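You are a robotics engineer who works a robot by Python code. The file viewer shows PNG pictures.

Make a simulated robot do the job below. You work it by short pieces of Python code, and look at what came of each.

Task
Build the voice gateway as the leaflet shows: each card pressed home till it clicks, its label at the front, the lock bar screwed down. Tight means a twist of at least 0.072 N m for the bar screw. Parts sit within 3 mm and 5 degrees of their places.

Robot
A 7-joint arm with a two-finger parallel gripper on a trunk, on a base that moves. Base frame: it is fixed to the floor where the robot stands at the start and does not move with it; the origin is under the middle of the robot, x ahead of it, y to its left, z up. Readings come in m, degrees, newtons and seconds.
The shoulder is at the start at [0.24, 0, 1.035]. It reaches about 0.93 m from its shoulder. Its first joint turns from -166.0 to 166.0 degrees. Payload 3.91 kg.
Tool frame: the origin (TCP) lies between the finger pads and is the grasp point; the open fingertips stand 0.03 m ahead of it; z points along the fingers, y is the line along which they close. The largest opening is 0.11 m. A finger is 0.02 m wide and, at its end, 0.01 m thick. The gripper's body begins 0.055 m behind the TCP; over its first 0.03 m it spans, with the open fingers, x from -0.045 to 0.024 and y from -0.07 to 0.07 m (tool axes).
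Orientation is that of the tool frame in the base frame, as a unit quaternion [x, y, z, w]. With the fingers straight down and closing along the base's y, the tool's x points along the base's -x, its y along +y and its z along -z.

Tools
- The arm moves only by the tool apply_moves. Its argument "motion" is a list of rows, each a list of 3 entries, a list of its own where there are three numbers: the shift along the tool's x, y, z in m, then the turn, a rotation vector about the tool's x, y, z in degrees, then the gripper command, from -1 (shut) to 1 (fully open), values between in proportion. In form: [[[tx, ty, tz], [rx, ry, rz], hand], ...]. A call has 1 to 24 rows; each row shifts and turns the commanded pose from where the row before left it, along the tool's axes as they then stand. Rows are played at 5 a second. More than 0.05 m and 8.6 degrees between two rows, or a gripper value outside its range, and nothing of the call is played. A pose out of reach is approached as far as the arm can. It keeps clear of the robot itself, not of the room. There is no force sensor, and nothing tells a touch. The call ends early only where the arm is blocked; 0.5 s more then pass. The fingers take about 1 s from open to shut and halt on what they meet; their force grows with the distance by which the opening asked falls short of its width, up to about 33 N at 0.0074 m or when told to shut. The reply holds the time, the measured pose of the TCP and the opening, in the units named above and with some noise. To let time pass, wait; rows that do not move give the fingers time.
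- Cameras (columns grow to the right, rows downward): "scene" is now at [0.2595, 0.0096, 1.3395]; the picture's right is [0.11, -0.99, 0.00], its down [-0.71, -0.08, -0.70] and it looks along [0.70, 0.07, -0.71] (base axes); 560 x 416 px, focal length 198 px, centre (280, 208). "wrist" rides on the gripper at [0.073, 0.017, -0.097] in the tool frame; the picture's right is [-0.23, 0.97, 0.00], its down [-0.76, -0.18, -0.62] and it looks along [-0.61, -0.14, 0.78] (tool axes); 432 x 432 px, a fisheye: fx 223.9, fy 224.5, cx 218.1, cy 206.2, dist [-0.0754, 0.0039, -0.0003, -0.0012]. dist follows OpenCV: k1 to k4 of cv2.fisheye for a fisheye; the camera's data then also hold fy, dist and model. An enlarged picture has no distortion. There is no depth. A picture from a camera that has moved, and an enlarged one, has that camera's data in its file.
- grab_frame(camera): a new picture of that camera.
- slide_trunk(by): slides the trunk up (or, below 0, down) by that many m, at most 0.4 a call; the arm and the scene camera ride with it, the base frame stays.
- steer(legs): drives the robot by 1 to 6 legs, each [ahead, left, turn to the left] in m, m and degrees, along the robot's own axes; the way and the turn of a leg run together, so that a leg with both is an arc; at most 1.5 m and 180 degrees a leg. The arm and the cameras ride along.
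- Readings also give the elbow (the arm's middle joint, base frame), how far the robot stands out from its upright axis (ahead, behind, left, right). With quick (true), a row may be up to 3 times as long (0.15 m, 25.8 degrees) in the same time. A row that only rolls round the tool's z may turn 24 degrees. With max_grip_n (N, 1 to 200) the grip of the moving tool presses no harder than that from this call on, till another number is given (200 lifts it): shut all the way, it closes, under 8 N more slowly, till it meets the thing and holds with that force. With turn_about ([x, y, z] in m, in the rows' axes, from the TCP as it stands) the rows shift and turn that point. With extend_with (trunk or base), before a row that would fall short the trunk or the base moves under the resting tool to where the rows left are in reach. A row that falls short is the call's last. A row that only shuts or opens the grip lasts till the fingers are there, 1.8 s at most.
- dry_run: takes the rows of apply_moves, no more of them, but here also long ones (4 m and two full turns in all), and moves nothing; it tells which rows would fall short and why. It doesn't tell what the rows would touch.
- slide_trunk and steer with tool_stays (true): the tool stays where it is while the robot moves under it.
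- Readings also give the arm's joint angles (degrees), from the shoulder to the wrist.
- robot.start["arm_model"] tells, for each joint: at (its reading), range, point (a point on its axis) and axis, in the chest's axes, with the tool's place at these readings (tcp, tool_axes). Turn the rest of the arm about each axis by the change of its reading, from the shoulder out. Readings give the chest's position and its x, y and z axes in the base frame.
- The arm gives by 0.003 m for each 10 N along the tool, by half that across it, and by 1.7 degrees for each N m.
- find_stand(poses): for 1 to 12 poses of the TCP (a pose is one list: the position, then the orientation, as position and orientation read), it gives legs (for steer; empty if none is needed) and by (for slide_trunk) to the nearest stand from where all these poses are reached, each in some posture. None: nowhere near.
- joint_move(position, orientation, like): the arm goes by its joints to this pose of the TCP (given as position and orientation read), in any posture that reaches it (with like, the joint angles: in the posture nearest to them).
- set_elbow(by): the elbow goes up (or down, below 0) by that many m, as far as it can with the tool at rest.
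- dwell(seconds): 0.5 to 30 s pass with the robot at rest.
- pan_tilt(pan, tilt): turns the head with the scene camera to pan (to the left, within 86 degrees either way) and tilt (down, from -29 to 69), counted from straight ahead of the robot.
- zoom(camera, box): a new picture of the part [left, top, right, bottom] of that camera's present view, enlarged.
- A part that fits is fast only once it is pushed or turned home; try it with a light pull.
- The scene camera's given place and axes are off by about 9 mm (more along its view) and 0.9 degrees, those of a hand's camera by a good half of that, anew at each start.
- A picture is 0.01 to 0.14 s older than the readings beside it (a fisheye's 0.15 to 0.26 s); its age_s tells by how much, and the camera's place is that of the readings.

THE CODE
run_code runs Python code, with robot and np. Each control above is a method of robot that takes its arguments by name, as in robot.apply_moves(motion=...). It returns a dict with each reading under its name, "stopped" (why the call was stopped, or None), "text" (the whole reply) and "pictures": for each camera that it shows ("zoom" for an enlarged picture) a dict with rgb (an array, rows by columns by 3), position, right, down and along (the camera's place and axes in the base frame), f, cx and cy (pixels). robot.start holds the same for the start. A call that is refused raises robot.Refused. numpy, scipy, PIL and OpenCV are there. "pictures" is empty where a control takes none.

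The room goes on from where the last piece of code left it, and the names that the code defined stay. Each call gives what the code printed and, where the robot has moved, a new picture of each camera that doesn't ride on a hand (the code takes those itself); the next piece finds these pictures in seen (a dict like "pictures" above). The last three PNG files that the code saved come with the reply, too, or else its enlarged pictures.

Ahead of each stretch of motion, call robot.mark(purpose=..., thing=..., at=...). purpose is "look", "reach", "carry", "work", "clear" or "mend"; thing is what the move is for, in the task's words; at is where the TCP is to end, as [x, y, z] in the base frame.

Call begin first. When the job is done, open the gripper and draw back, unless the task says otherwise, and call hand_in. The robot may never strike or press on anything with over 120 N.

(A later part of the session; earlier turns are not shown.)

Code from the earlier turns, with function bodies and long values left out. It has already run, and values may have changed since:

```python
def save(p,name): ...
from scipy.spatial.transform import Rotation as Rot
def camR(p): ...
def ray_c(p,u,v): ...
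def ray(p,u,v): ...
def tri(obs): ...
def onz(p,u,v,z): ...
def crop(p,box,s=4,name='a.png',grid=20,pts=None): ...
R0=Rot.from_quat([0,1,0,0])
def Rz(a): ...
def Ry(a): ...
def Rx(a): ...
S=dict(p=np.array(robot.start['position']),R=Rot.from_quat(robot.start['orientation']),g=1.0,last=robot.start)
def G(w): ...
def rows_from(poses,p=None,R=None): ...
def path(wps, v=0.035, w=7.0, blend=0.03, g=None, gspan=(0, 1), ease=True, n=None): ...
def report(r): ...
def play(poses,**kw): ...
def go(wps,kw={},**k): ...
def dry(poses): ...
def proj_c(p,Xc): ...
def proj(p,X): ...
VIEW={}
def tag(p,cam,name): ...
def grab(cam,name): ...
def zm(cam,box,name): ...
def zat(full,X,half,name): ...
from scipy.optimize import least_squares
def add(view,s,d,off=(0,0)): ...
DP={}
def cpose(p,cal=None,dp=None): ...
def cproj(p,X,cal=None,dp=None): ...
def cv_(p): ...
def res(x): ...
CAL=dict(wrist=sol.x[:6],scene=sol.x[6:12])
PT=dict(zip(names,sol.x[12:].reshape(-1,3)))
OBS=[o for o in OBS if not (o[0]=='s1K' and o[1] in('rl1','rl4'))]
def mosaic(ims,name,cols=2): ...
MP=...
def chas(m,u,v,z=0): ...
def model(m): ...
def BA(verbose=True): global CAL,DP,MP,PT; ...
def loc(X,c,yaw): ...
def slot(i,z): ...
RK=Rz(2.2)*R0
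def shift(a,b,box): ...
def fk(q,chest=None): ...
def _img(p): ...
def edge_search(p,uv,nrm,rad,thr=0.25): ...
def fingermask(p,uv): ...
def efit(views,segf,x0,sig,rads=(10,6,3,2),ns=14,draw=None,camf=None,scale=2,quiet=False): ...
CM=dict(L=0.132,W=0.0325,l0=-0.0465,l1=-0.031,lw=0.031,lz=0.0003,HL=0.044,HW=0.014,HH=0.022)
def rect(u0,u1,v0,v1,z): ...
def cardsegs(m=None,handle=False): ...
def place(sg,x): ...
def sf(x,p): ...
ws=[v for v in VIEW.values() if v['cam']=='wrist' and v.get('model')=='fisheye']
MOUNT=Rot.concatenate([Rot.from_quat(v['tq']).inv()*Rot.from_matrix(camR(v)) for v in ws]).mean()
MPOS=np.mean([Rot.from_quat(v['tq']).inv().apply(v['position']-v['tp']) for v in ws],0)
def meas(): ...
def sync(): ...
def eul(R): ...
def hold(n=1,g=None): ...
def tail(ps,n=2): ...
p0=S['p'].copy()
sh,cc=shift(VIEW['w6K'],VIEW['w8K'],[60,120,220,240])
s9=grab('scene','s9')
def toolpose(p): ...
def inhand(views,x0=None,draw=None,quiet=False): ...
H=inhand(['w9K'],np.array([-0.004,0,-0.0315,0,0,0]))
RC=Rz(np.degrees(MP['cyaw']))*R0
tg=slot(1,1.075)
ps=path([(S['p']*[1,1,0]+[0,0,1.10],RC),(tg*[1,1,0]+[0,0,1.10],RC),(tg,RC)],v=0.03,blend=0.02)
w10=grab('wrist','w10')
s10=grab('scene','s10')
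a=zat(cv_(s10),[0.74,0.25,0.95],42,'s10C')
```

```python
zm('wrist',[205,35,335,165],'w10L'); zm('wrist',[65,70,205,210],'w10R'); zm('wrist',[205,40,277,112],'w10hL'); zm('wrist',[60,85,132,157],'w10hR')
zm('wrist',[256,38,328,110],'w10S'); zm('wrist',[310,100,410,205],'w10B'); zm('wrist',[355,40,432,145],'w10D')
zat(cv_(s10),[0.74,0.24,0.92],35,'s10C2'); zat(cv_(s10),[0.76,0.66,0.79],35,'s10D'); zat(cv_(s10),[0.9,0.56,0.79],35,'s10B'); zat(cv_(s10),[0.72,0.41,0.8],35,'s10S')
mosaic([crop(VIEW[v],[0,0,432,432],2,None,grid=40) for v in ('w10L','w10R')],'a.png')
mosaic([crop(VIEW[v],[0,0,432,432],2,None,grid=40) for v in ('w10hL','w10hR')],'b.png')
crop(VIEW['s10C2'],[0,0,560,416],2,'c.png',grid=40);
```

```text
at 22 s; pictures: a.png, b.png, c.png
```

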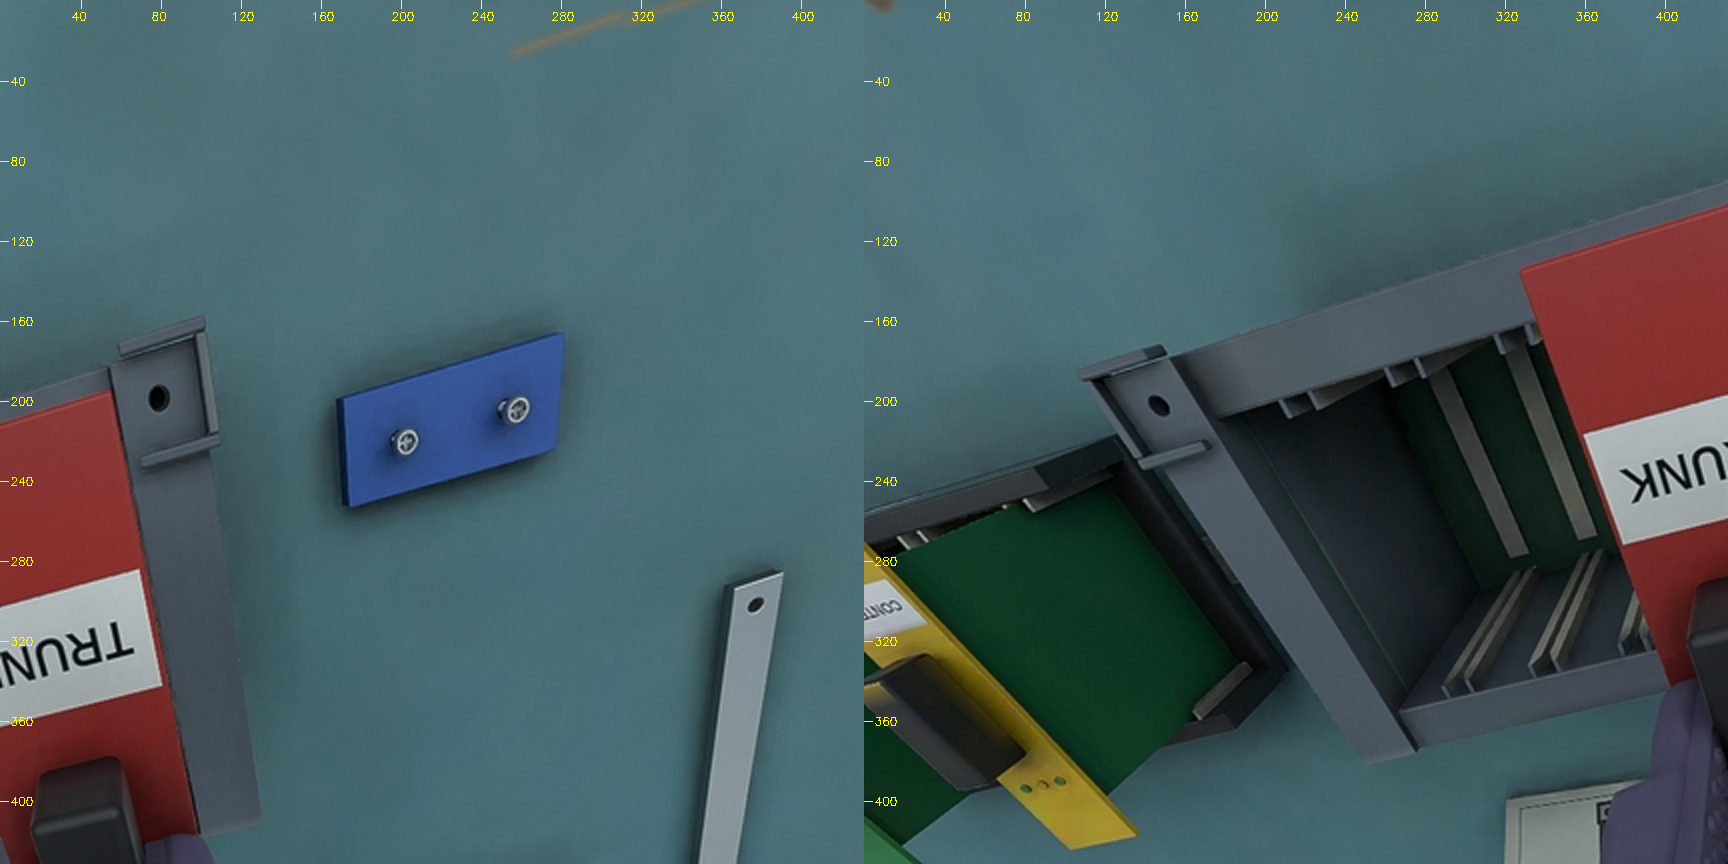

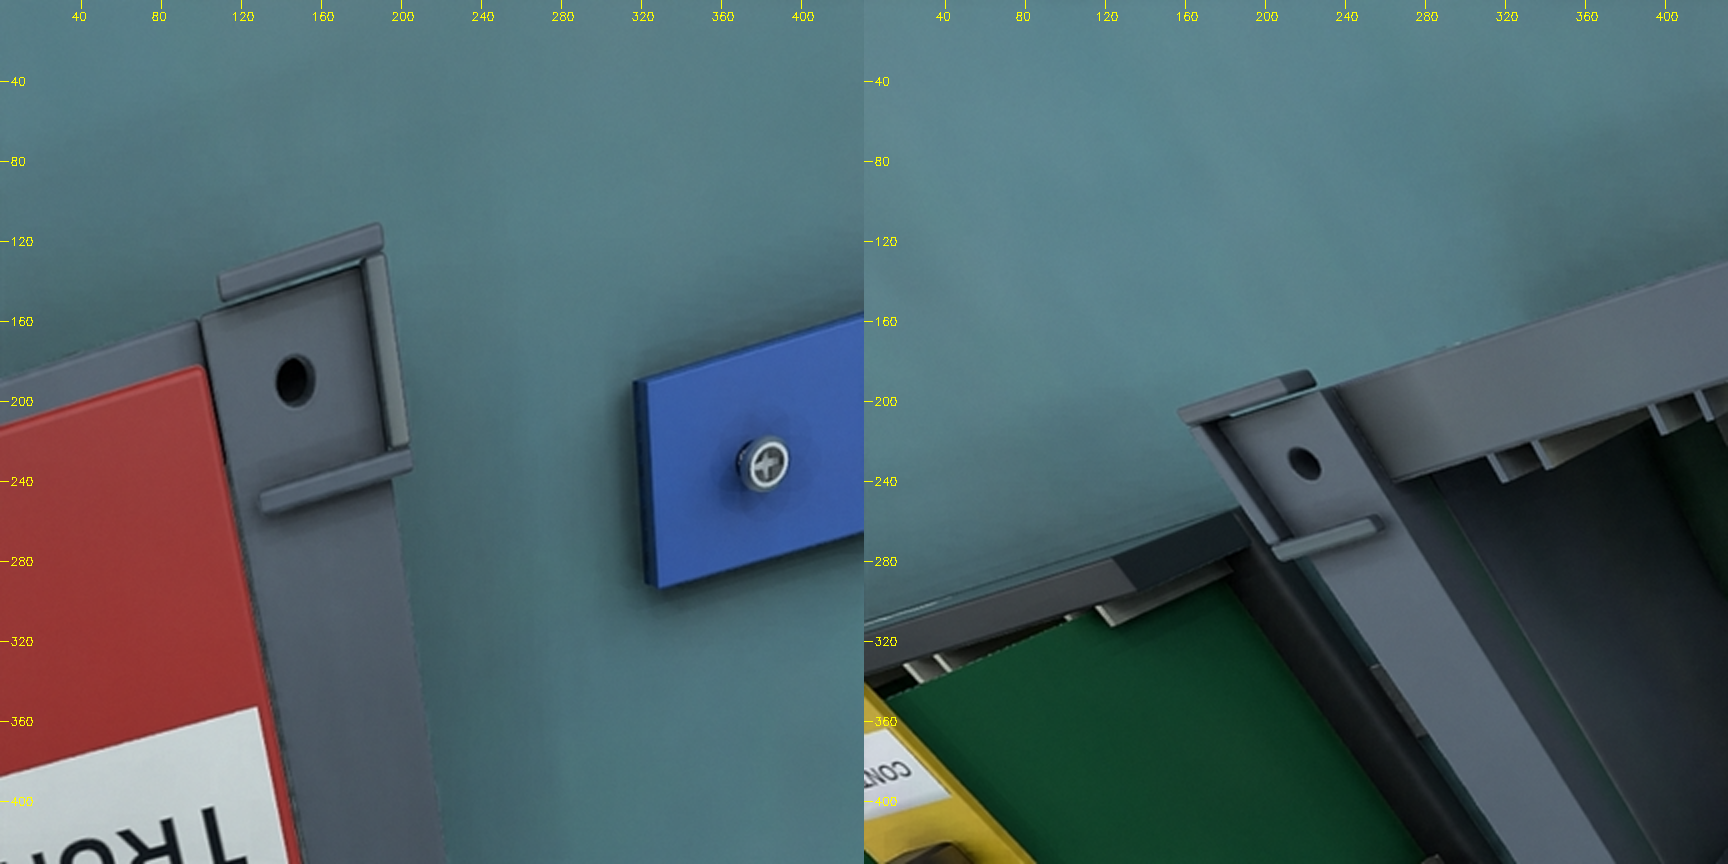

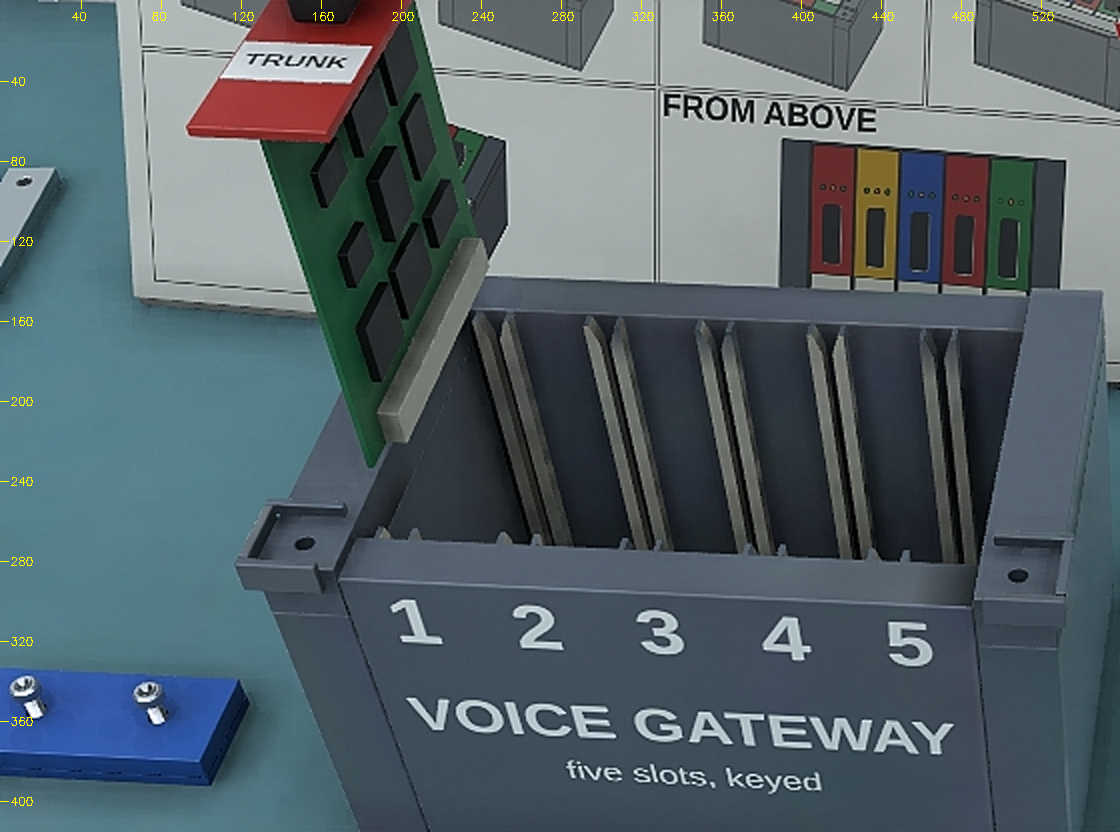

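```python
add('w10hL',2,dict(hL=(295,380),scB=(768,463)))
add('w10hR',2,dict(hR=(1305-864,463),F5R=(1504-864,482),F5L=(1548-864,469),F4R=(1663-864,434),F4L=(1709-864,420)))
add('w10L',2,dict(tBLo=(263,824),scA=(517,409),barA=(756,604)))
add('w10R',2,dict(tBRo=(1366-864,765),tBRi=(1417-864,751),F3R=(1502-864,352),F3L=(1534-864,343),W5R=(1447-864,698),W5L=(1470-864,692),W4R=(1536-864,675),W4L=(1559-864,669),W3R=(1626-864,652),yBL=(1135-864,836),yBR=(1071-864,849),yled=(1061-864,782)))
add('s10C2',2,dict(hL=(305,543),hR=(1018,576),scA=(24,685),scB=(148,691),barB=(24,181),F1L=(381,527),F1R=(415,529),F3L=(626,538),F3R=(660,540),F5L=(872,549),F5R=(907,551),tBRi=(1030,290),tBRo=(1102,292)))
OBS=[o for o in OBS if (o[0],o[1]) not in (('w2B','ql3'),('w1K','bl3')) and not (o[0]=='w4K' and o[1][0]=='r')]
def cpose(p,cal=None,dp=None):
    c=(cal or CAL)[p['cam']]
    if '_R' not in p: U,_,Vt=np.linalg.svd(camR(p)); p['_R']=U@Vt
    Rc=p['_R']; o=p['position']+Rc@c[:3]; Rc=Rc@Rot.from_rotvec(c[3:]).as_matrix()
    d=(DP if dp is None else dp).get(p['stand']) if p['cam']=='wrist' else None
    if d is not None:
        Q=Rot.from_rotvec(d[3:]).as_matrix(); o=p['tp']+Q@(o-p['tp'])+d[:3]; Rc=Q@Rc
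    return o,Rc
def cv_(p):
    o,Rc=cpose(p); q={k:v for k,v in p.items() if k[0]!='_'}; q.update(position=o,right=Rc[:,0],down=Rc[:,1],along=Rc[:,2]); return q
BA(False)
for k in ('scA','scB','barA','barB','cbL','cbR'): print(k,PT[k])
H=inhand(['w10K'],H); print('in hand',H)
def cardw(H,p):
    tp,TR=toolpose(p); B=TR*R0.inv(); return tp+B.apply(H[:3]),B*Rot.from_euler('xyz',H[3:],degrees=True)
def rs(x):
    r=[]
    for v,uv in (('s9K',(520,587)),('s10C2',(370,467))):
        w=VIEW['w9K' if v=='s9K' else 'w10K']; c,Q=cardw(H,w); r+=list(cproj(VIEW[v],c+Q.apply(x))[0]-(np.array(uv)/2-.25))
    return r
s_=least_squares(rs,[-0.05,0.008,-0.11],x_scale=0.01); print('pcb corner',s_.x,s_.fun)
c,Q=cardw(H,VIEW['w10K']); print('faceplate in scene',cproj(VIEW['s10C2'],c+Q.apply([[-0.066,0.0165,0],[-0.066,-0.0165,0]]))*2+.5)
cc=chas(MP,0,0); print('card in chassis',loc(c,cc,MP['cyaw']),'corner',loc(c+Q.apply(s_.x),cc,MP['cyaw']),Q.as_euler('xyz',degrees=True))
```

```text
{'wrist': array([ 0.001 , -0.0006,  0.0061,  0.0011,  0.0043,  0.0145]), 'scene': array([ 0.0015, -0.0002, -0.0014, -0.0132, -0.0053, -0.0022])} rms 0.7883747611475995
{0: array([-0.0001, -0.0001, -0.0001, -0.0012,  0.0015,  0.0006]), 1: array([-0.0013, -0.0001,  0.0005,  0.0015, -0.0004, -0.002 ]), 2: array([ 0.0009, -0.0001,  0.0005, -0.0003, -0.0008,  0.0003]), 5: array([-0.0003,  0.0002, -0.0004,  0.001 ,  0.0028, -0.0002]), 13: array([ 0.0006,  0.    , -0.0002, -0.0003, -0.0021,  0.0005])}
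{'cx': 0.6979, 'cy': 0.2019, 'cz': 0.9062, 'cyaw': 0.0455, 'Hh': 0.097, 'uF': 0.0119, 'uB': 0.1038, 'uW': 0.1086, 'zR': -0.0037, 'v0': 0.008, 'P': 0.034, 'm': 0.0047, 'uT': 0.1252, 'vi': 0.086, 'vo': 0.1077, 'kyaw': 0.0428, 'kz': 0.9049, 'L': 0.1321, 'W': 0.0325, 'tipx': 0.0091, 'tipy': 0.0011, 'tipz': 0.0298, 'yx': 0.7769, 'yy': -0.0279, 'rx': 0.7793, 'ry': -0.0778, 'gx': 0.7815, 'gy': -0.1282, 'qx': 0.7838, 'qy': -0.1778, 'bx': 0.7861, 'by': -0.2277}
out w1C tBLo [-0.0852  2.0178]
out w2A yFR [ 2.0698 -0.3018]
out w2K yBL [-2.2106 -0.2639]
out w1Cb B1R [ 2.0725 -0.1376]
out w10R W3R [-1.1393  1.8141]
ft w2K 1 [-0.1775  0.2449]
ft w2K -1 [ 0.4621 -0.3591]
ft s2K 1 [-0.6071  0.006 ]
ft s2K -1 [ 1.6526 -0.0458]
scA [0.7253 0.4331 0.8016]
scB [0.7274 0.3934 0.8014]
barA [0.8194 0.5511 0.7848]
barB [1.0098 0.5738 0.7871]
cbL [0.6835 0.309  0.7834]
cbR [0.6935 0.0939 0.7837]
efit n 56 of 84 med 0.05 sd [0.     0.0001 0.0003 0.2739 0.4797 0.0958]
in hand [-0.0032  0.0007 -0.0317 -0.021   0.0631 -0.0048]
pcb corner [-0.0524  0.0074 -0.1132] [ 0.2529 -1.3886 -0.1977  1.0796]
faceplate in scene [[185.082  130.3336]
 [327.654  136.0528]]
card in chassis [0.0589 0.0678 0.1355] corner [0.0066 0.0756 0.0223] [ 0.0506 -0.0311  2.3082]
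at 22 s; pictures: none, as the robot has not moved
```

```python
zm('wrist',[15,140,105,230],'w10Y'); zm('wrist',[85,80,175,170],'w10F'); zm('wrist',[105,125,195,215],'w10W')
xy=efit(['w10Y'],lambda x,p:place(cardsegs(),x),[MP['yx'],MP['yy'],0.9055,1.2,0,2.4],[.003,.003,.0005,.2,.2,.3]); print(xy)
def sf(x,p):
    return place(np.array([[(x[0],0.0088,-0.025),(x[0],0.0088,-0.055)],[(x[1],0.0088,-0.025),(x[1],0.0088,-0.055)]]),xy)
print('pcb ends',efit(['w10Y'],sf,[-0.05,0.05],[.003,.003],rads=(5,3,2),draw='a.png'))
mosaic([crop(VIEW[v],[0,0,432,432],2,None,grid=40) for v in ('w10F','w10W')],'b.png')
```

```text
efit n 74 of 84 med 0.05 sd [0.0001 0.0004 0.0003 0.1976 0.14   0.1685]
[ 0.775  -0.0251  0.9055  1.1508  0.0029  2.4694]
efit n 28 of 28 med 0.08 sd [0.0001 0.0001]
pcb ends [-0.0504  0.0491]
at 22 s; pictures: a.png, b.png
```

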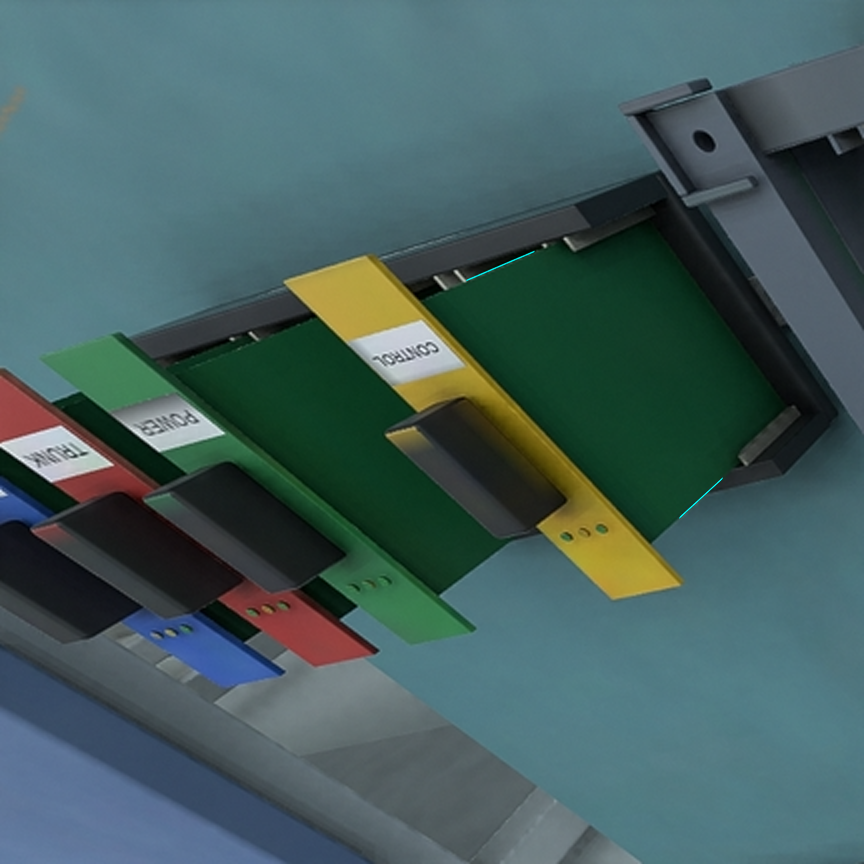

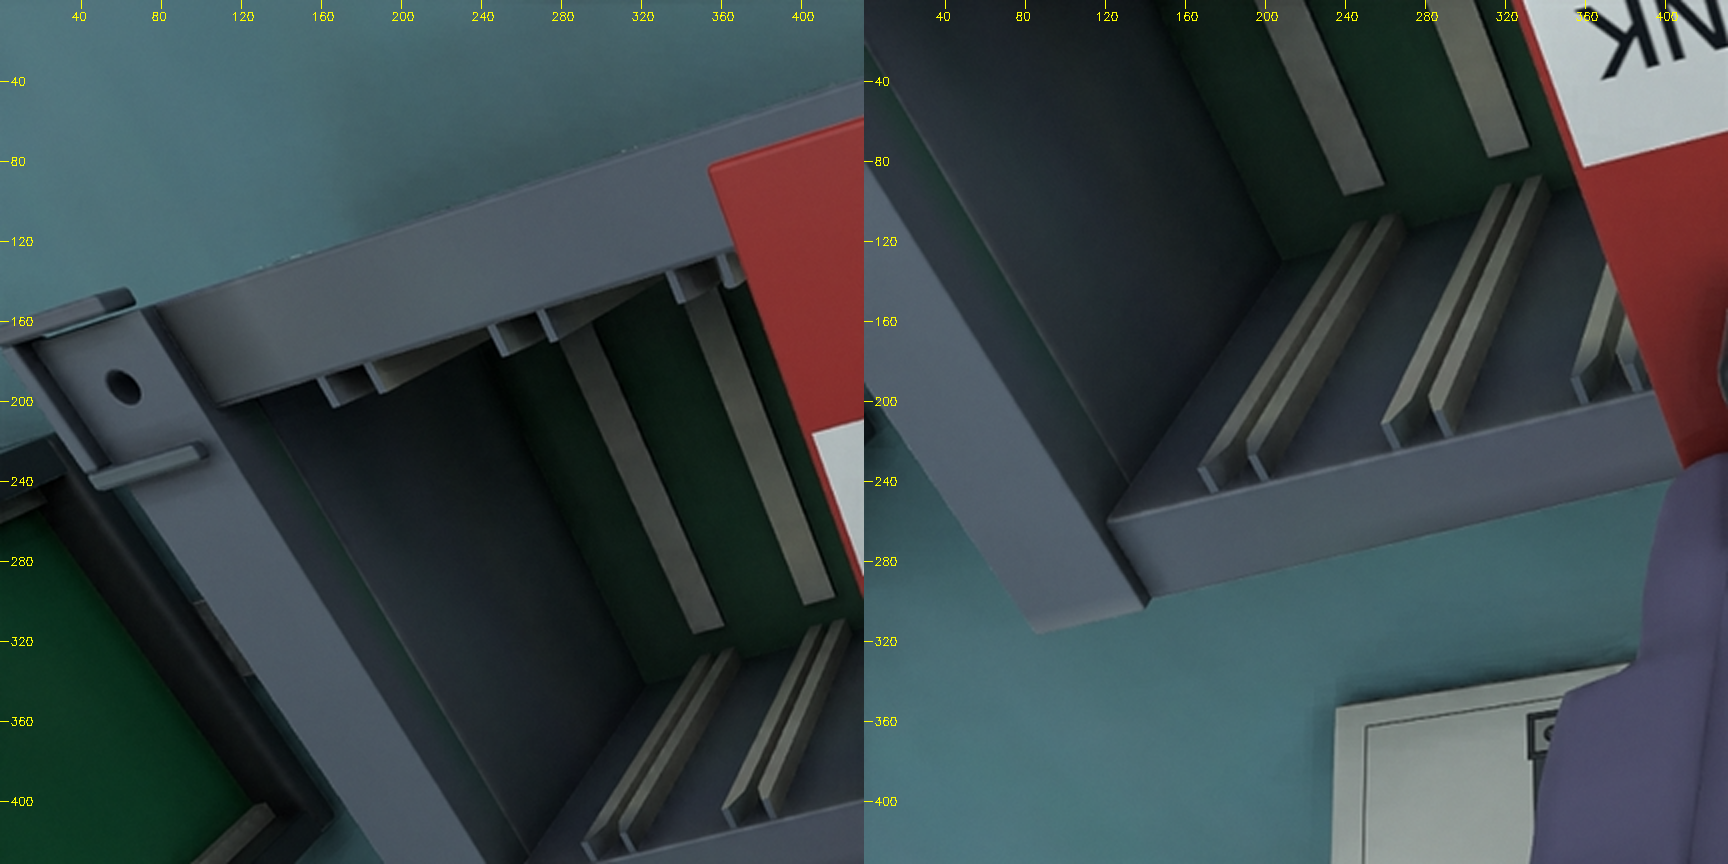

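```python
CH=dict(fo=-0.009,fi=0.007,bi=0.1086,bo=0.1246,zw=-0.003,vi=0.086,vo=0.108,hr=0.0025,Hh=0.097)
def circ(u,v,z,r,n=6):
    a=np.linspace(0,2*np.pi,n+1); rr=r*(1+1/np.cos(np.pi/n))/2; c=np.c_[u+rr*np.cos(a),v+rr*np.sin(a),np.full(n+1,z)]; return [(c[i],c[i+1]) for i in range(n)]
def chsegs(m,vr=(-0.08,0.0),left=True,right=True):
    s=[]
    for k in ('fo','fi','bi','bo'): s.append([(m[k],vr[0],m['zw']),(m[k],vr[1],m['zw'])])
    if right: s+=[[(0.02,-m['vo'],0),(0.12,-m['vo'],0)],[(0.02,-m['vi'],0),(0.10,-m['vi'],0)],[(m['bo'],-m['vo'],0),(m['bo'],-m['vi'],0)]]
    if left: s+=[[(0.02,m['vo'],0),(0.12,m['vo'],0)],[(m['bo'],m['vo'],0),(m['bo'],m['vi']+0.004,0)]]
    return np.array(s,float)
def sf(x,p):
    m=dict(CH,fo=x[4],fi=x[5],bi=x[6],bo=x[7],vo=x[8],vi=x[9])
    s=chsegs(m,left=p['name']=='w10L',right=p['name']!='w10L')
    if p['name']=='w10L': s=s[4:]
    if p['name']=='w10hL': s=np.array(circ(0,0.097,0,x[10],8))
    if p['name']=='w10hR': s=np.array(circ(0,-0.097,0,x[10],8))
    return place(s,np.r_[x[:3],0,0,x[3]])
xc=efit(['w10F','w10W','w10L','w10hL','w10hR'],sf,[MP['cx'],MP['cy'],MP['cz'],2.5,-0.009,0.007,0.1086,0.1246,0.108,0.086,0.0025],[.002,.002,.002,.5,.001,.001,.001,.001,.001,.001,.0005],rads=(5,3,2),draw='a.png',scale=1.5 if 0 else 1); print(xc)
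print('card in chassis',loc(c,xc[:3],np.radians(xc[3])))
```

```text
efit n 370 of 448 med 0.16 sd [0.     0.     0.     0.0092 0.0001 0.     0.0001 0.0001 0.0001 0.0001 0.    ]
[ 0.6969  0.202   0.9065  2.505  -0.0096  0.0071  0.1087  0.1256  0.1077  0.0859  0.0027]
card in chassis [0.0597 0.0678 0.1352]
at 22 s; pictures: a.png
```

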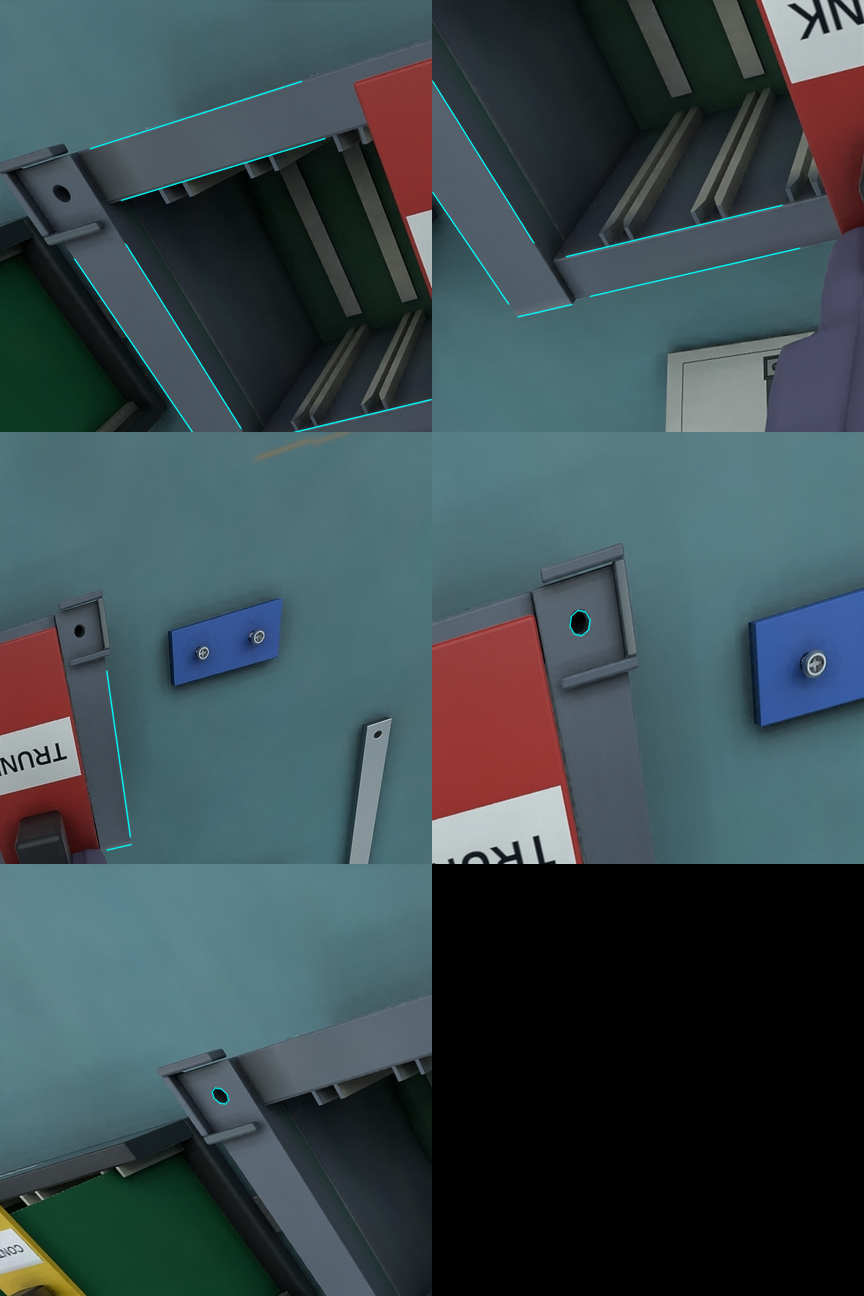

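```python
CH.update(fo=xc[4],fi=xc[5],bi=xc[6],bo=xc[7],vo=xc[8],vi=xc[9],hr=xc[10])
XC=np.array([0.6973,0.202,0.9064,2.5])
def cw(u,v,z=0,X=None):
    X=XC if X is None else X; return X[:3]+Rz(X[3]).apply([u,v,z])
def cl(P,X=None):
    X=XC if X is None else X; return Rz(-X[3]).apply(np.array(P)-X[:3])
def cardnow(H):
    tp,TR=meas(); B=TR*R0.inv(); c=tp+B.apply(H[:3]); Q=B*Rot.from_euler('xyz',H[3:],degrees=True)
    print('card top',(cl(c)*1000).round(1),'bottom',(cl(c+Q.apply([0,0,-0.112]))*1000).round(1),'rpy',(Rz(-XC[3])*Q).as_euler('xyz',degrees=True).round(2)); return c,Q
cardnow(H)
RC=Rz(2.45)*R0
tg=cw(0.0579+0.0032,0.068-0.0005); tg[2]=1.052; print(tg,S['p'])
play(tail(path([(tg,RC)],n=4),2)); cardnow(H)
s11=grab('scene','s11'); a=zat(cv_(s11),[0.74,0.25,0.92],35,'s11C'); crop(a,[80,40,340,330],3,'b.png',grid=40);
```

```text
card top [ 59.4  67.8 135.3] bottom [59.4 67.9 23.3] rpy [ 0.05 -0.03 -0.19]
[0.7554 0.2721 1.052 ] [0.7561 0.272  1.075 ]
t 23.5 stop None pos [0.754  0.2713 1.0521] d(mm) [-1.4 -0.8  0.1] drot [ 0.12 -0.11 -0.04] w 0.0131 q [11.4, 112.8, -85.1, 72.7, -69.4, 100.8, -118.1]
card top [ 56.6  67.6 114. ] bottom [56.6 67.8  2. ] rpy [ 0.13 -0.04 -0.11]
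at 24 s; pictures: scene, b.png
```

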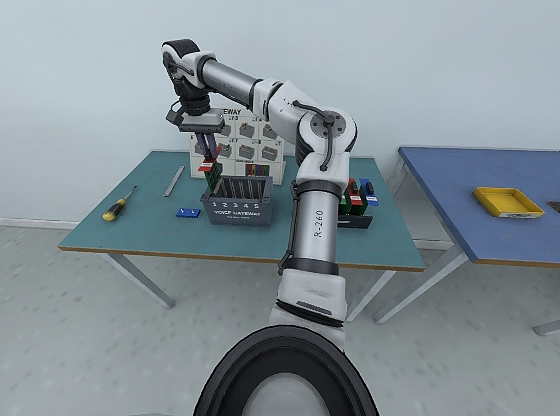

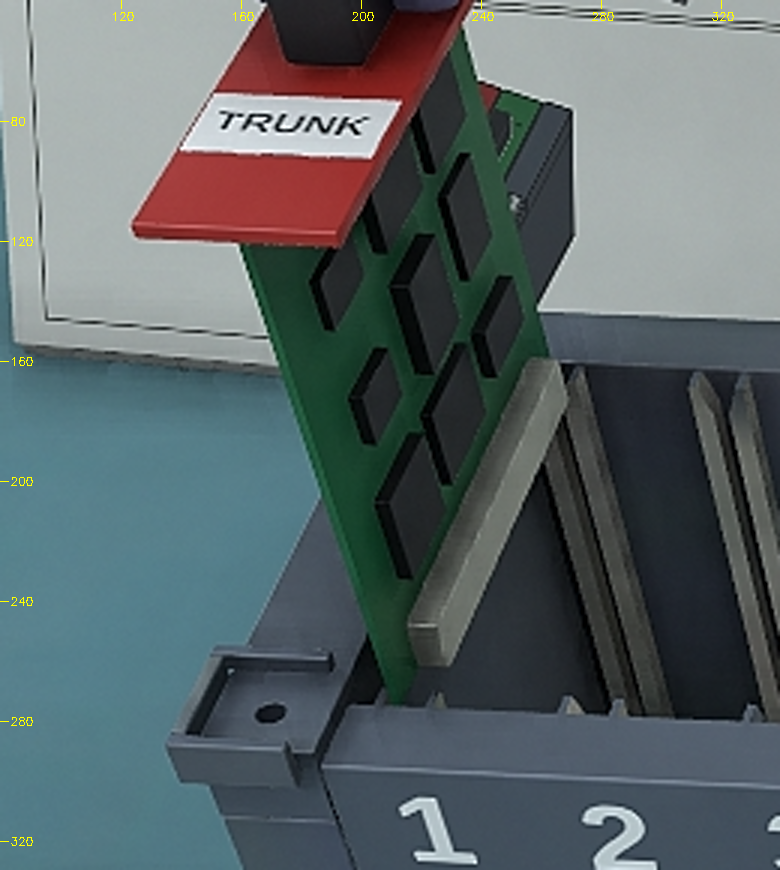

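```python
robot.mark(purpose='work',thing='red TRUNK card into slot 1',at=[float(tg[0]),float(tg[1]),0.938])
p0=S['p'].copy()
play([(p0+[0.0005,0.0003,-0.0005],RC,-1),(p0+[0.0005,0.0003,-0.0015],RC,-1),(p0+[0.0003,0.0003,-0.003],RC,-1),(p0+[0.0,0.0003,-0.005],RC,-1),(p0+[0.0,0.0003,-0.008],RC,-1)]); cardnow(H)
a=zm('wrist',[150,70,310,230],'w12K'); print(shift(VIEW['w10K'],a,[60,120,220,240]))
a=zat(cv_(s11),[0.74,0.25,0.92],35,'s12C'); crop(a,[80,40,340,330],3,'b.png',grid=40);
```

```text
t 24.9 stop None pos [0.7544 0.2704 1.0439] d(mm) [-1.  -2.  -0.1] drot [ 0.12 -0.11 -0.04] w 0.0131 q [11.6, 112.2, -85.5, 73.4, -69.8, 100.1, -117.8]
card top [ 56.9  66.6 105.8] bottom [57.  66.9 -6.2] rpy [ 0.12 -0.03 -0.2 ]
(array([0.0475, 0.0124], dtype=float32), 0.9865270339466706)
at 25 s; pictures: scene, b.png
```

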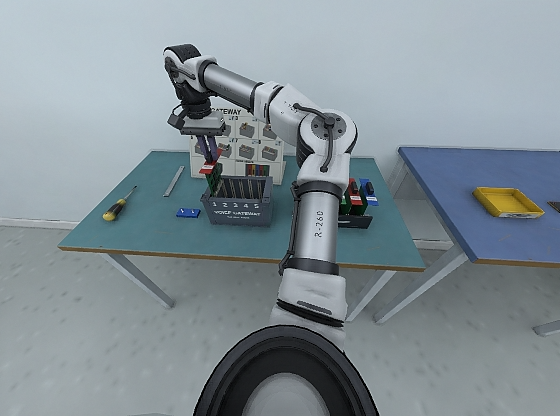

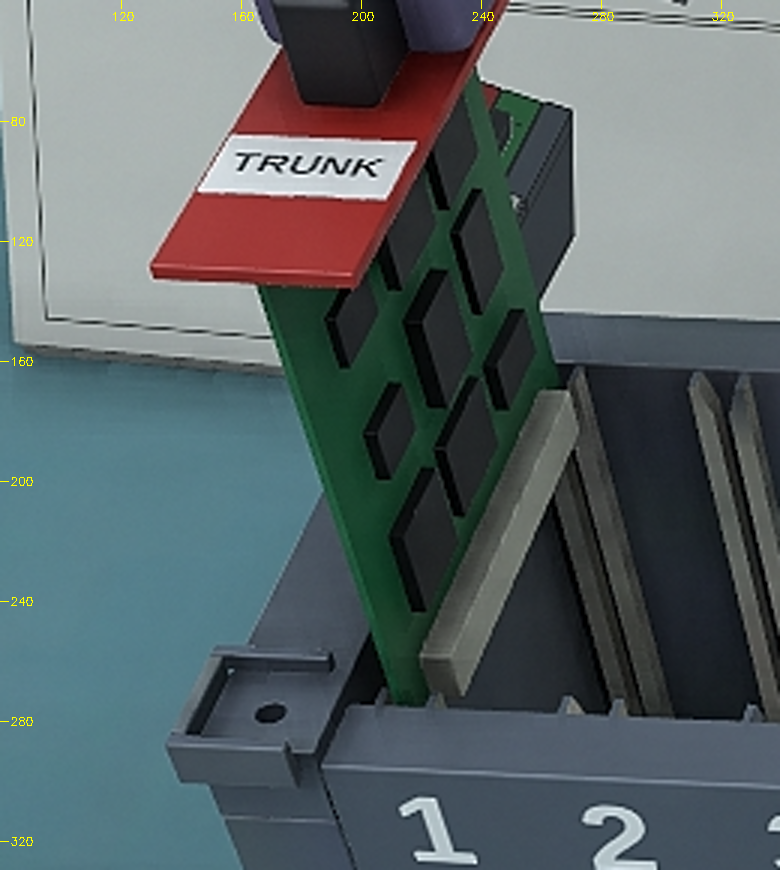

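```python
p0=S['p'].copy()
r=play(path([(p0+[0,0.0003,-0.04],RC)],n=9,ease=False)); cardnow(H)
a=zm('wrist',[150,70,310,230],'w13K'); sh,_=shift(VIEW['w10K'],a,[60,120,220,240]); print(sh)
if r['position'][2]-S['p'][2]<0.002 and np.linalg.norm(sh)<1.5:
    r=play(path([(S['p']*[1,1,0]+[0,0,0.950],RC)],n=10,ease=False)); cardnow(H)
    a=zm('wrist',[150,70,310,230],'w14K'); sh,_=shift(VIEW['w10K'],a,[60,120,220,240]); print(sh)
a=zat(cv_(s11),[0.74,0.25,0.92],35,'s14C'); crop(a,[80,100,400,360],3,'b.png',grid=40);
```

```text
t 27.1 stop None pos [0.756  0.2721 1.0056] d(mm) [ 0.6 -0.6  1.6] drot [ 0.   -0.11 -0.16] w 0.0131 q [12.5, 109.4, -87.2, 76.7, -71.8, 97.0, -116.6]
card top [58.6 68.2 67.5] bottom [ 58.5  68.  -44.5] rpy [-0.07  0.01 -0.1 ]
[-0.1507  0.0245]
t 29.5 stop None pos [0.7533 0.2719 0.9567] d(mm) [-2.1 -0.8  6.7] drot [ 0.12 -0.23 -0.16] w 0.0131 q [13.6, 105.9, -89.6, 80.7, -74.6, 92.8, -114.8]
card top [56.  68.2 18.6] bottom [ 56.3  68.3 -93.4] rpy [ 0.08 -0.18 -0.21]
[-0.0795  0.0133]
at 29 s; pictures: scene, b.png
```

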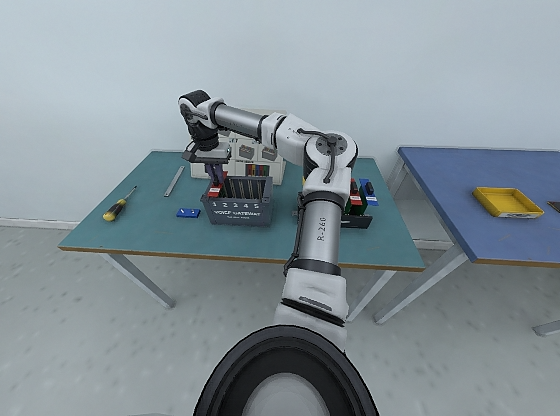

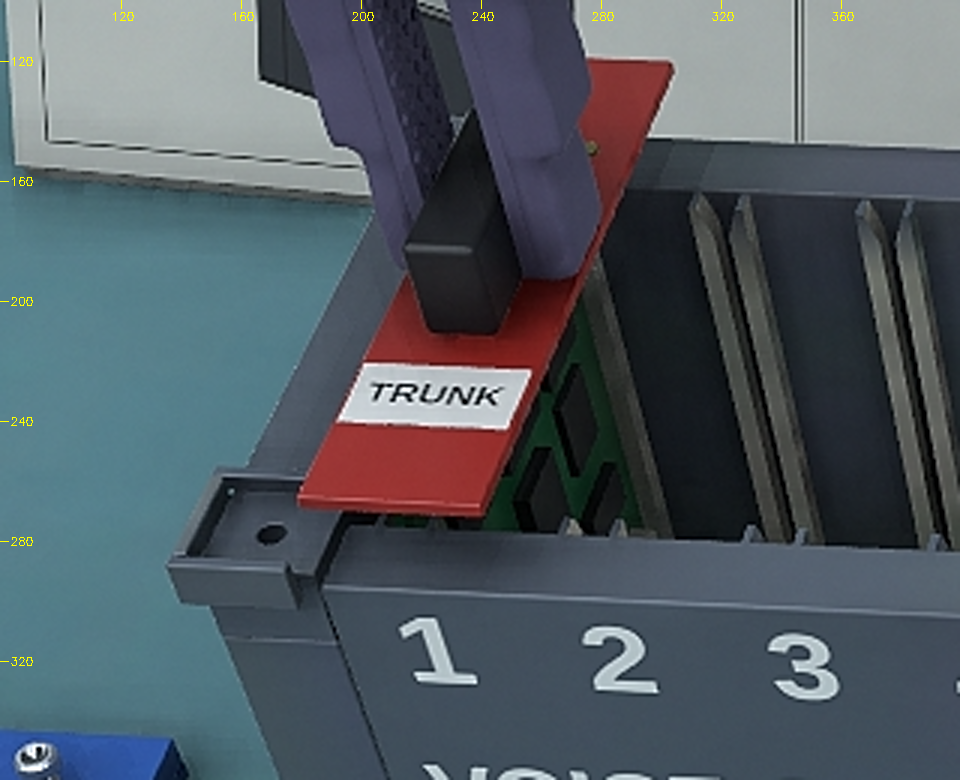

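```python
p0=S['p'].copy()
r=play([(p0+[0.001,0.0002,0],RC,-1),(p0+[0.002,0.0004,0],RC,-1),(p0+[0.002,0.0004,0],RC,-1)]); cardnow(H)
w15=grab('wrist','w15')
a=zm('wrist',[150,70,310,230],'w15K'); sh,_=shift(VIEW['w10K'],a,[60,120,220,240]); print(sh)
a=zm('wrist',[60,20,300,260],'w15A'); g=np.clip((a['rgb']/255.)**0.6*255,0,255); crop(g,[0,0,432,432],2,'a.png',grid=40);
```

```text
t 30.1 stop None pos [0.7555 0.2722 0.956 ] d(mm) [-1.9 -0.9  6. ] drot [-0.    0.23 -0.04] w 0.0131 q [13.2, 105.7, -89.7, 79.8, -74.3, 93.2, -115.4]
card top [57.9 68.3 17.9] bottom [ 57.5  68.4 -94.1] rpy [ 0.04  0.23 -0.01]
[-0.1102 -0.024 ]
at 30 s; pictures: scene, a.png
```

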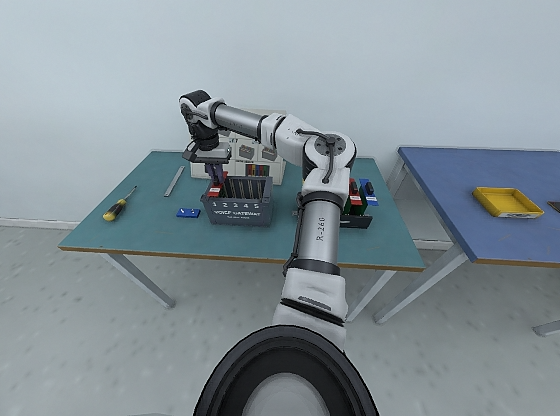

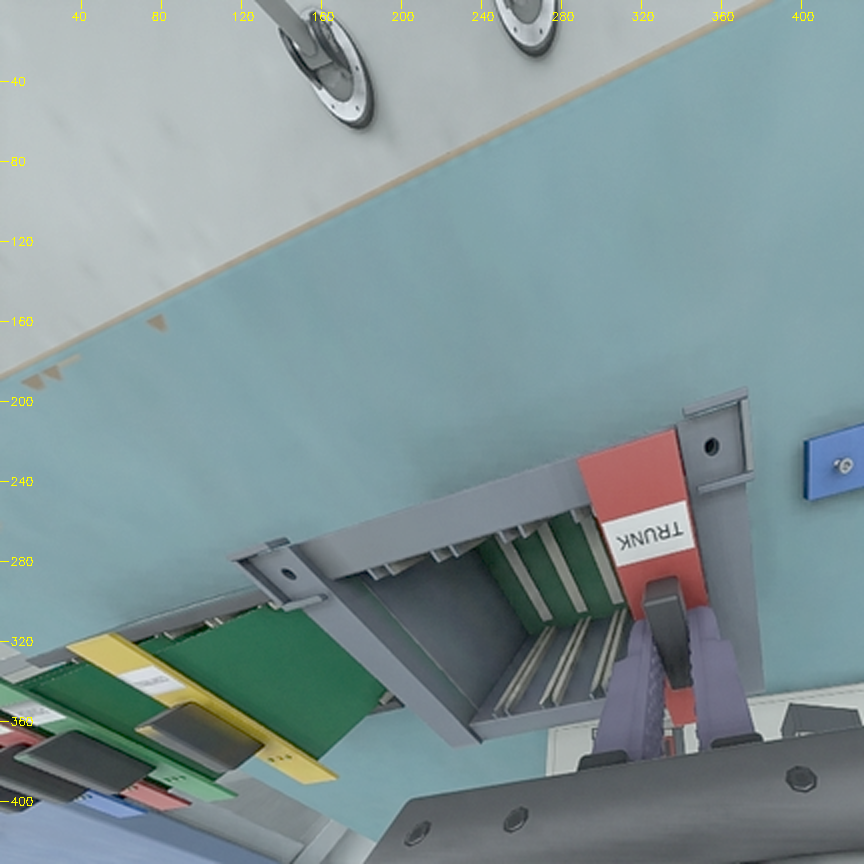

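```python
p0=S['p'].copy()
r=play(path([(p0+[0,0,-0.005],RC)],n=4,ease=False)); cardnow(H)
a=zm('wrist',[150,70,310,230],'w16K'); sh,_=shift(VIEW['w10K'],a,[60,120,220,240]); print(sh)
a=zat(cv_(s11),[0.74,0.25,0.92],35,'s16C'); crop(a,[80,100,400,360],3,'b.png',grid=40);
```

```text
t 31.2 stop None pos [0.756  0.2726 0.9509] d(mm) [-1.4 -0.5  5.9] drot [ 0.11  0.12 -0.04] w 0.0131 q [13.4, 105.3, -89.9, 80.1, -74.8, 92.7, -115.3]
card top [58.6 68.7 12.8] bottom [ 58.5  68.7 -99.2] rpy [ 0.02  0.05 -0.05]
[-0.1411  0.0048]
at 31 s; pictures: scene, b.png
```

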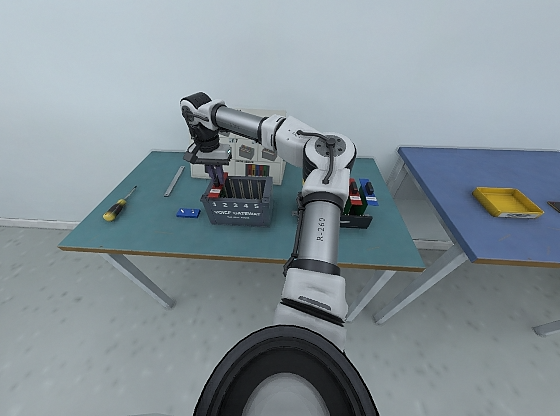

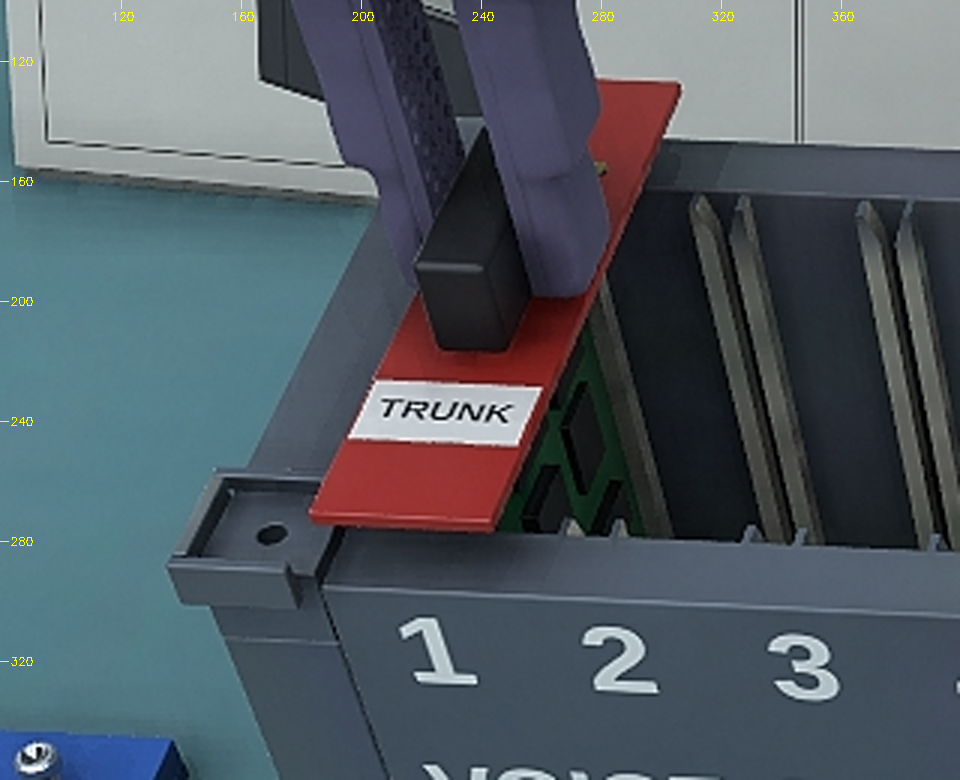

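```python
p0=S['p'].copy()
r=play(path([(p0+[-0.0005,-0.0005,-0.013],RC)],n=7,ease=False)); cardnow(H)
a=zm('wrist',[150,70,310,230],'w17K'); sh,_=shift(VIEW['w10K'],a,[60,120,220,240]); print(sh)
a=zat(cv_(s11),[0.74,0.25,0.92],35,'s17C'); crop(a,[80,100,400,360],3,'b.png',grid=40);
```

```text
t 32.9 stop None pos [0.7554 0.2713 0.9386] d(mm) [-1.5 -1.3  6.6] drot [ 0.35 -0.22 -0.27] w 0.0131 q [13.7, 104.5, -90.5, 81.2, -75.7, 91.4, -114.7]
card top [58.1 67.6  0.5] bottom [  58.5   68.  -111.5] rpy [ 0.23 -0.23 -0.15]
[-0.0972  0.0213]
at 33 s; pictures: scene, b.png
```

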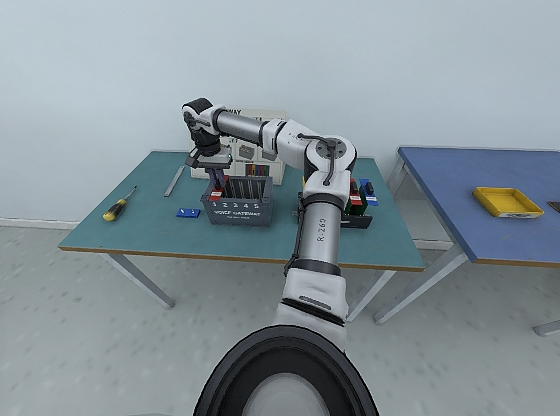

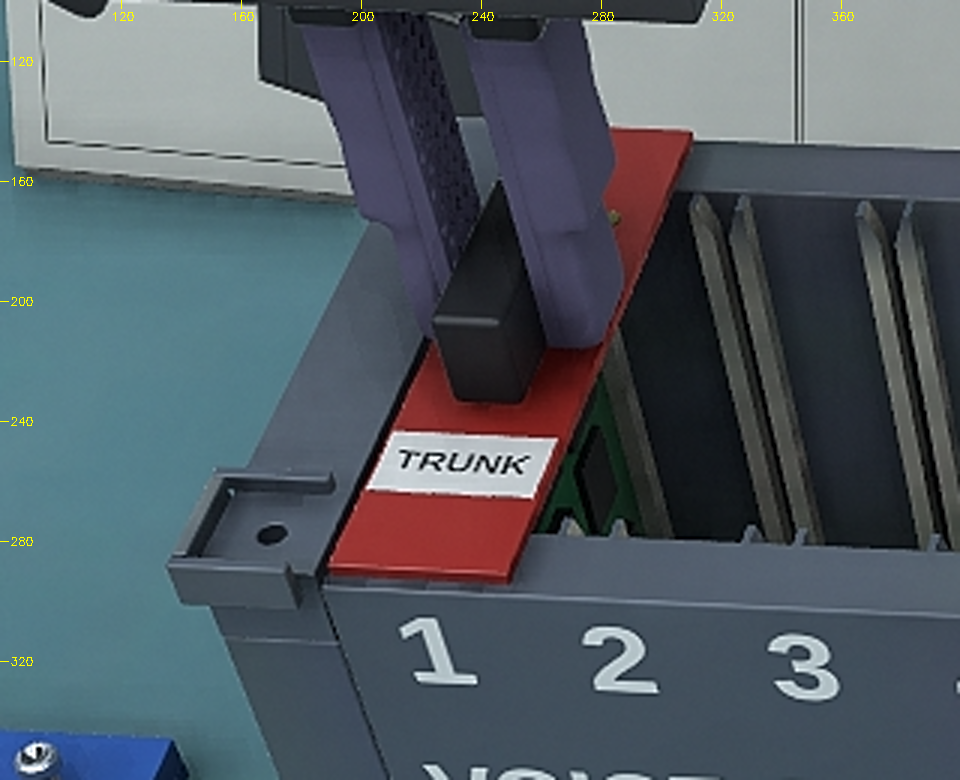

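```python
p0=S['p'].copy()
r=play(path([(p0+[0,0,-0.005],RC)],n=4,ease=False)); cardnow(H)
a=zm('wrist',[150,70,310,230],'w18K'); sh,_=shift(VIEW['w10K'],a,[60,120,220,240]); print(sh)
a=zat(cv_(s11),[0.74,0.25,0.92],35,'s18C'); crop(a,[150,230,300,330],6,'b.png',grid=40);
```

```text
t 33.8 stop None pos [0.7555 0.2713 0.9386] d(mm) [-1.4 -1.3 11.6] drot [ 0.35 -0.22 -0.27] w 0.0131 q [13.7, 104.4, -90.6, 81.1, -75.7, 91.4, -114.8]
card top [58.1 67.6  0.5] bottom [  58.5   68.1 -111.5] rpy [ 0.26 -0.19 -0.18]
[-0.0889  0.0206]
at 34 s; pictures: scene, b.png
```

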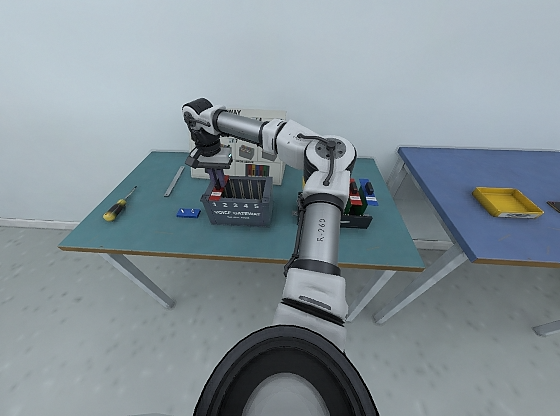

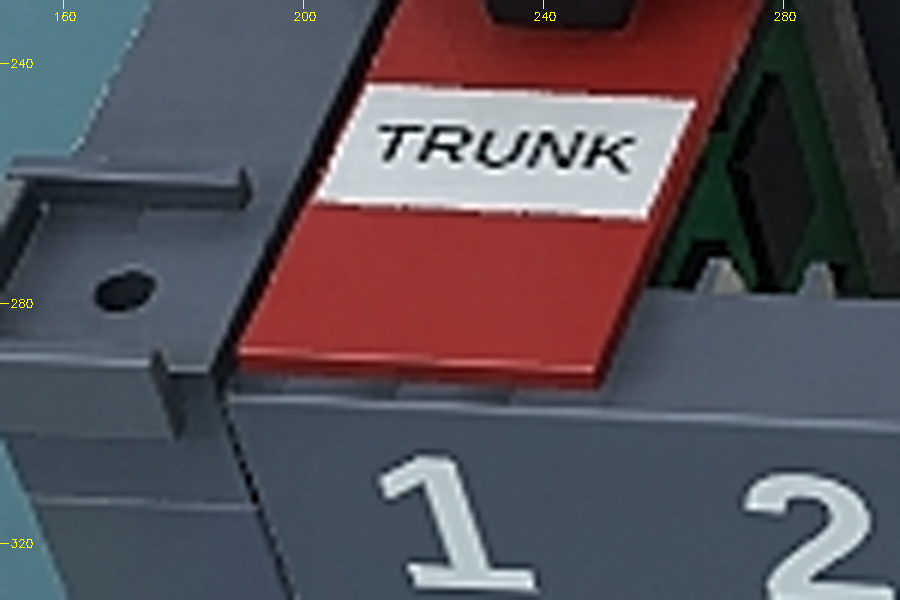

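```python
p0=S['p'].copy()
r=play(path([(p0+[0,0,-0.004],RC)],n=3,ease=False)); cardnow(H)
a=zm('wrist',[150,70,310,230],'w19K'); sh,_=shift(VIEW['w10K'],a,[60,120,220,240]); print(sh)
zh=r['position'][2]
r=play(path([(np.array([0.7556,0.2716,zh+0.004]),RC)],n=5,ease=False)); cardnow(H)
a=zm('wrist',[150,70,310,230],'w20K'); sh,_=shift(VIEW['w10K'],a,[60,120,220,240]); print(sh)
a=zat(cv_(s11),[0.74,0.25,0.92],35,'s20C'); crop(a,[150,230,300,330],6,'b.png',grid=40);
zm('wrist',[190,10,280,100],'w20hL'); crop(VIEW['w20hL'],[0,0,432,432],2,'a.png',grid=40);
```

```text
t 34.5 stop None pos [0.7555 0.2713 0.9385] d(mm) [-1.4 -1.3 15.5] drot [ 0.24 -0.34 -0.04] w 0.0132 q [13.7, 104.3, -90.6, 81.0, -75.8, 91.3, -114.8]
card top [58.2 67.6  0.4] bottom [  58.8   68.2 -111.6] rpy [ 0.3  -0.3  -0.13]
[-0.0685  0.023 ]
t 35.7 stop None pos [0.7554 0.2716 0.9384] d(mm) [-0.2  0.  -4.1] drot [ 0.24 -0.34 -0.16] w 0.0135 q [13.9, 104.7, -90.4, 81.6, -75.7, 91.4, -114.5]
card top [58.1 67.8  0.3] bottom [  58.7   68.3 -111.7] rpy [ 0.21 -0.31 -0.13]
[-0.1128  0.0918]
at 36 s; pictures: scene, b.png, a.png
```

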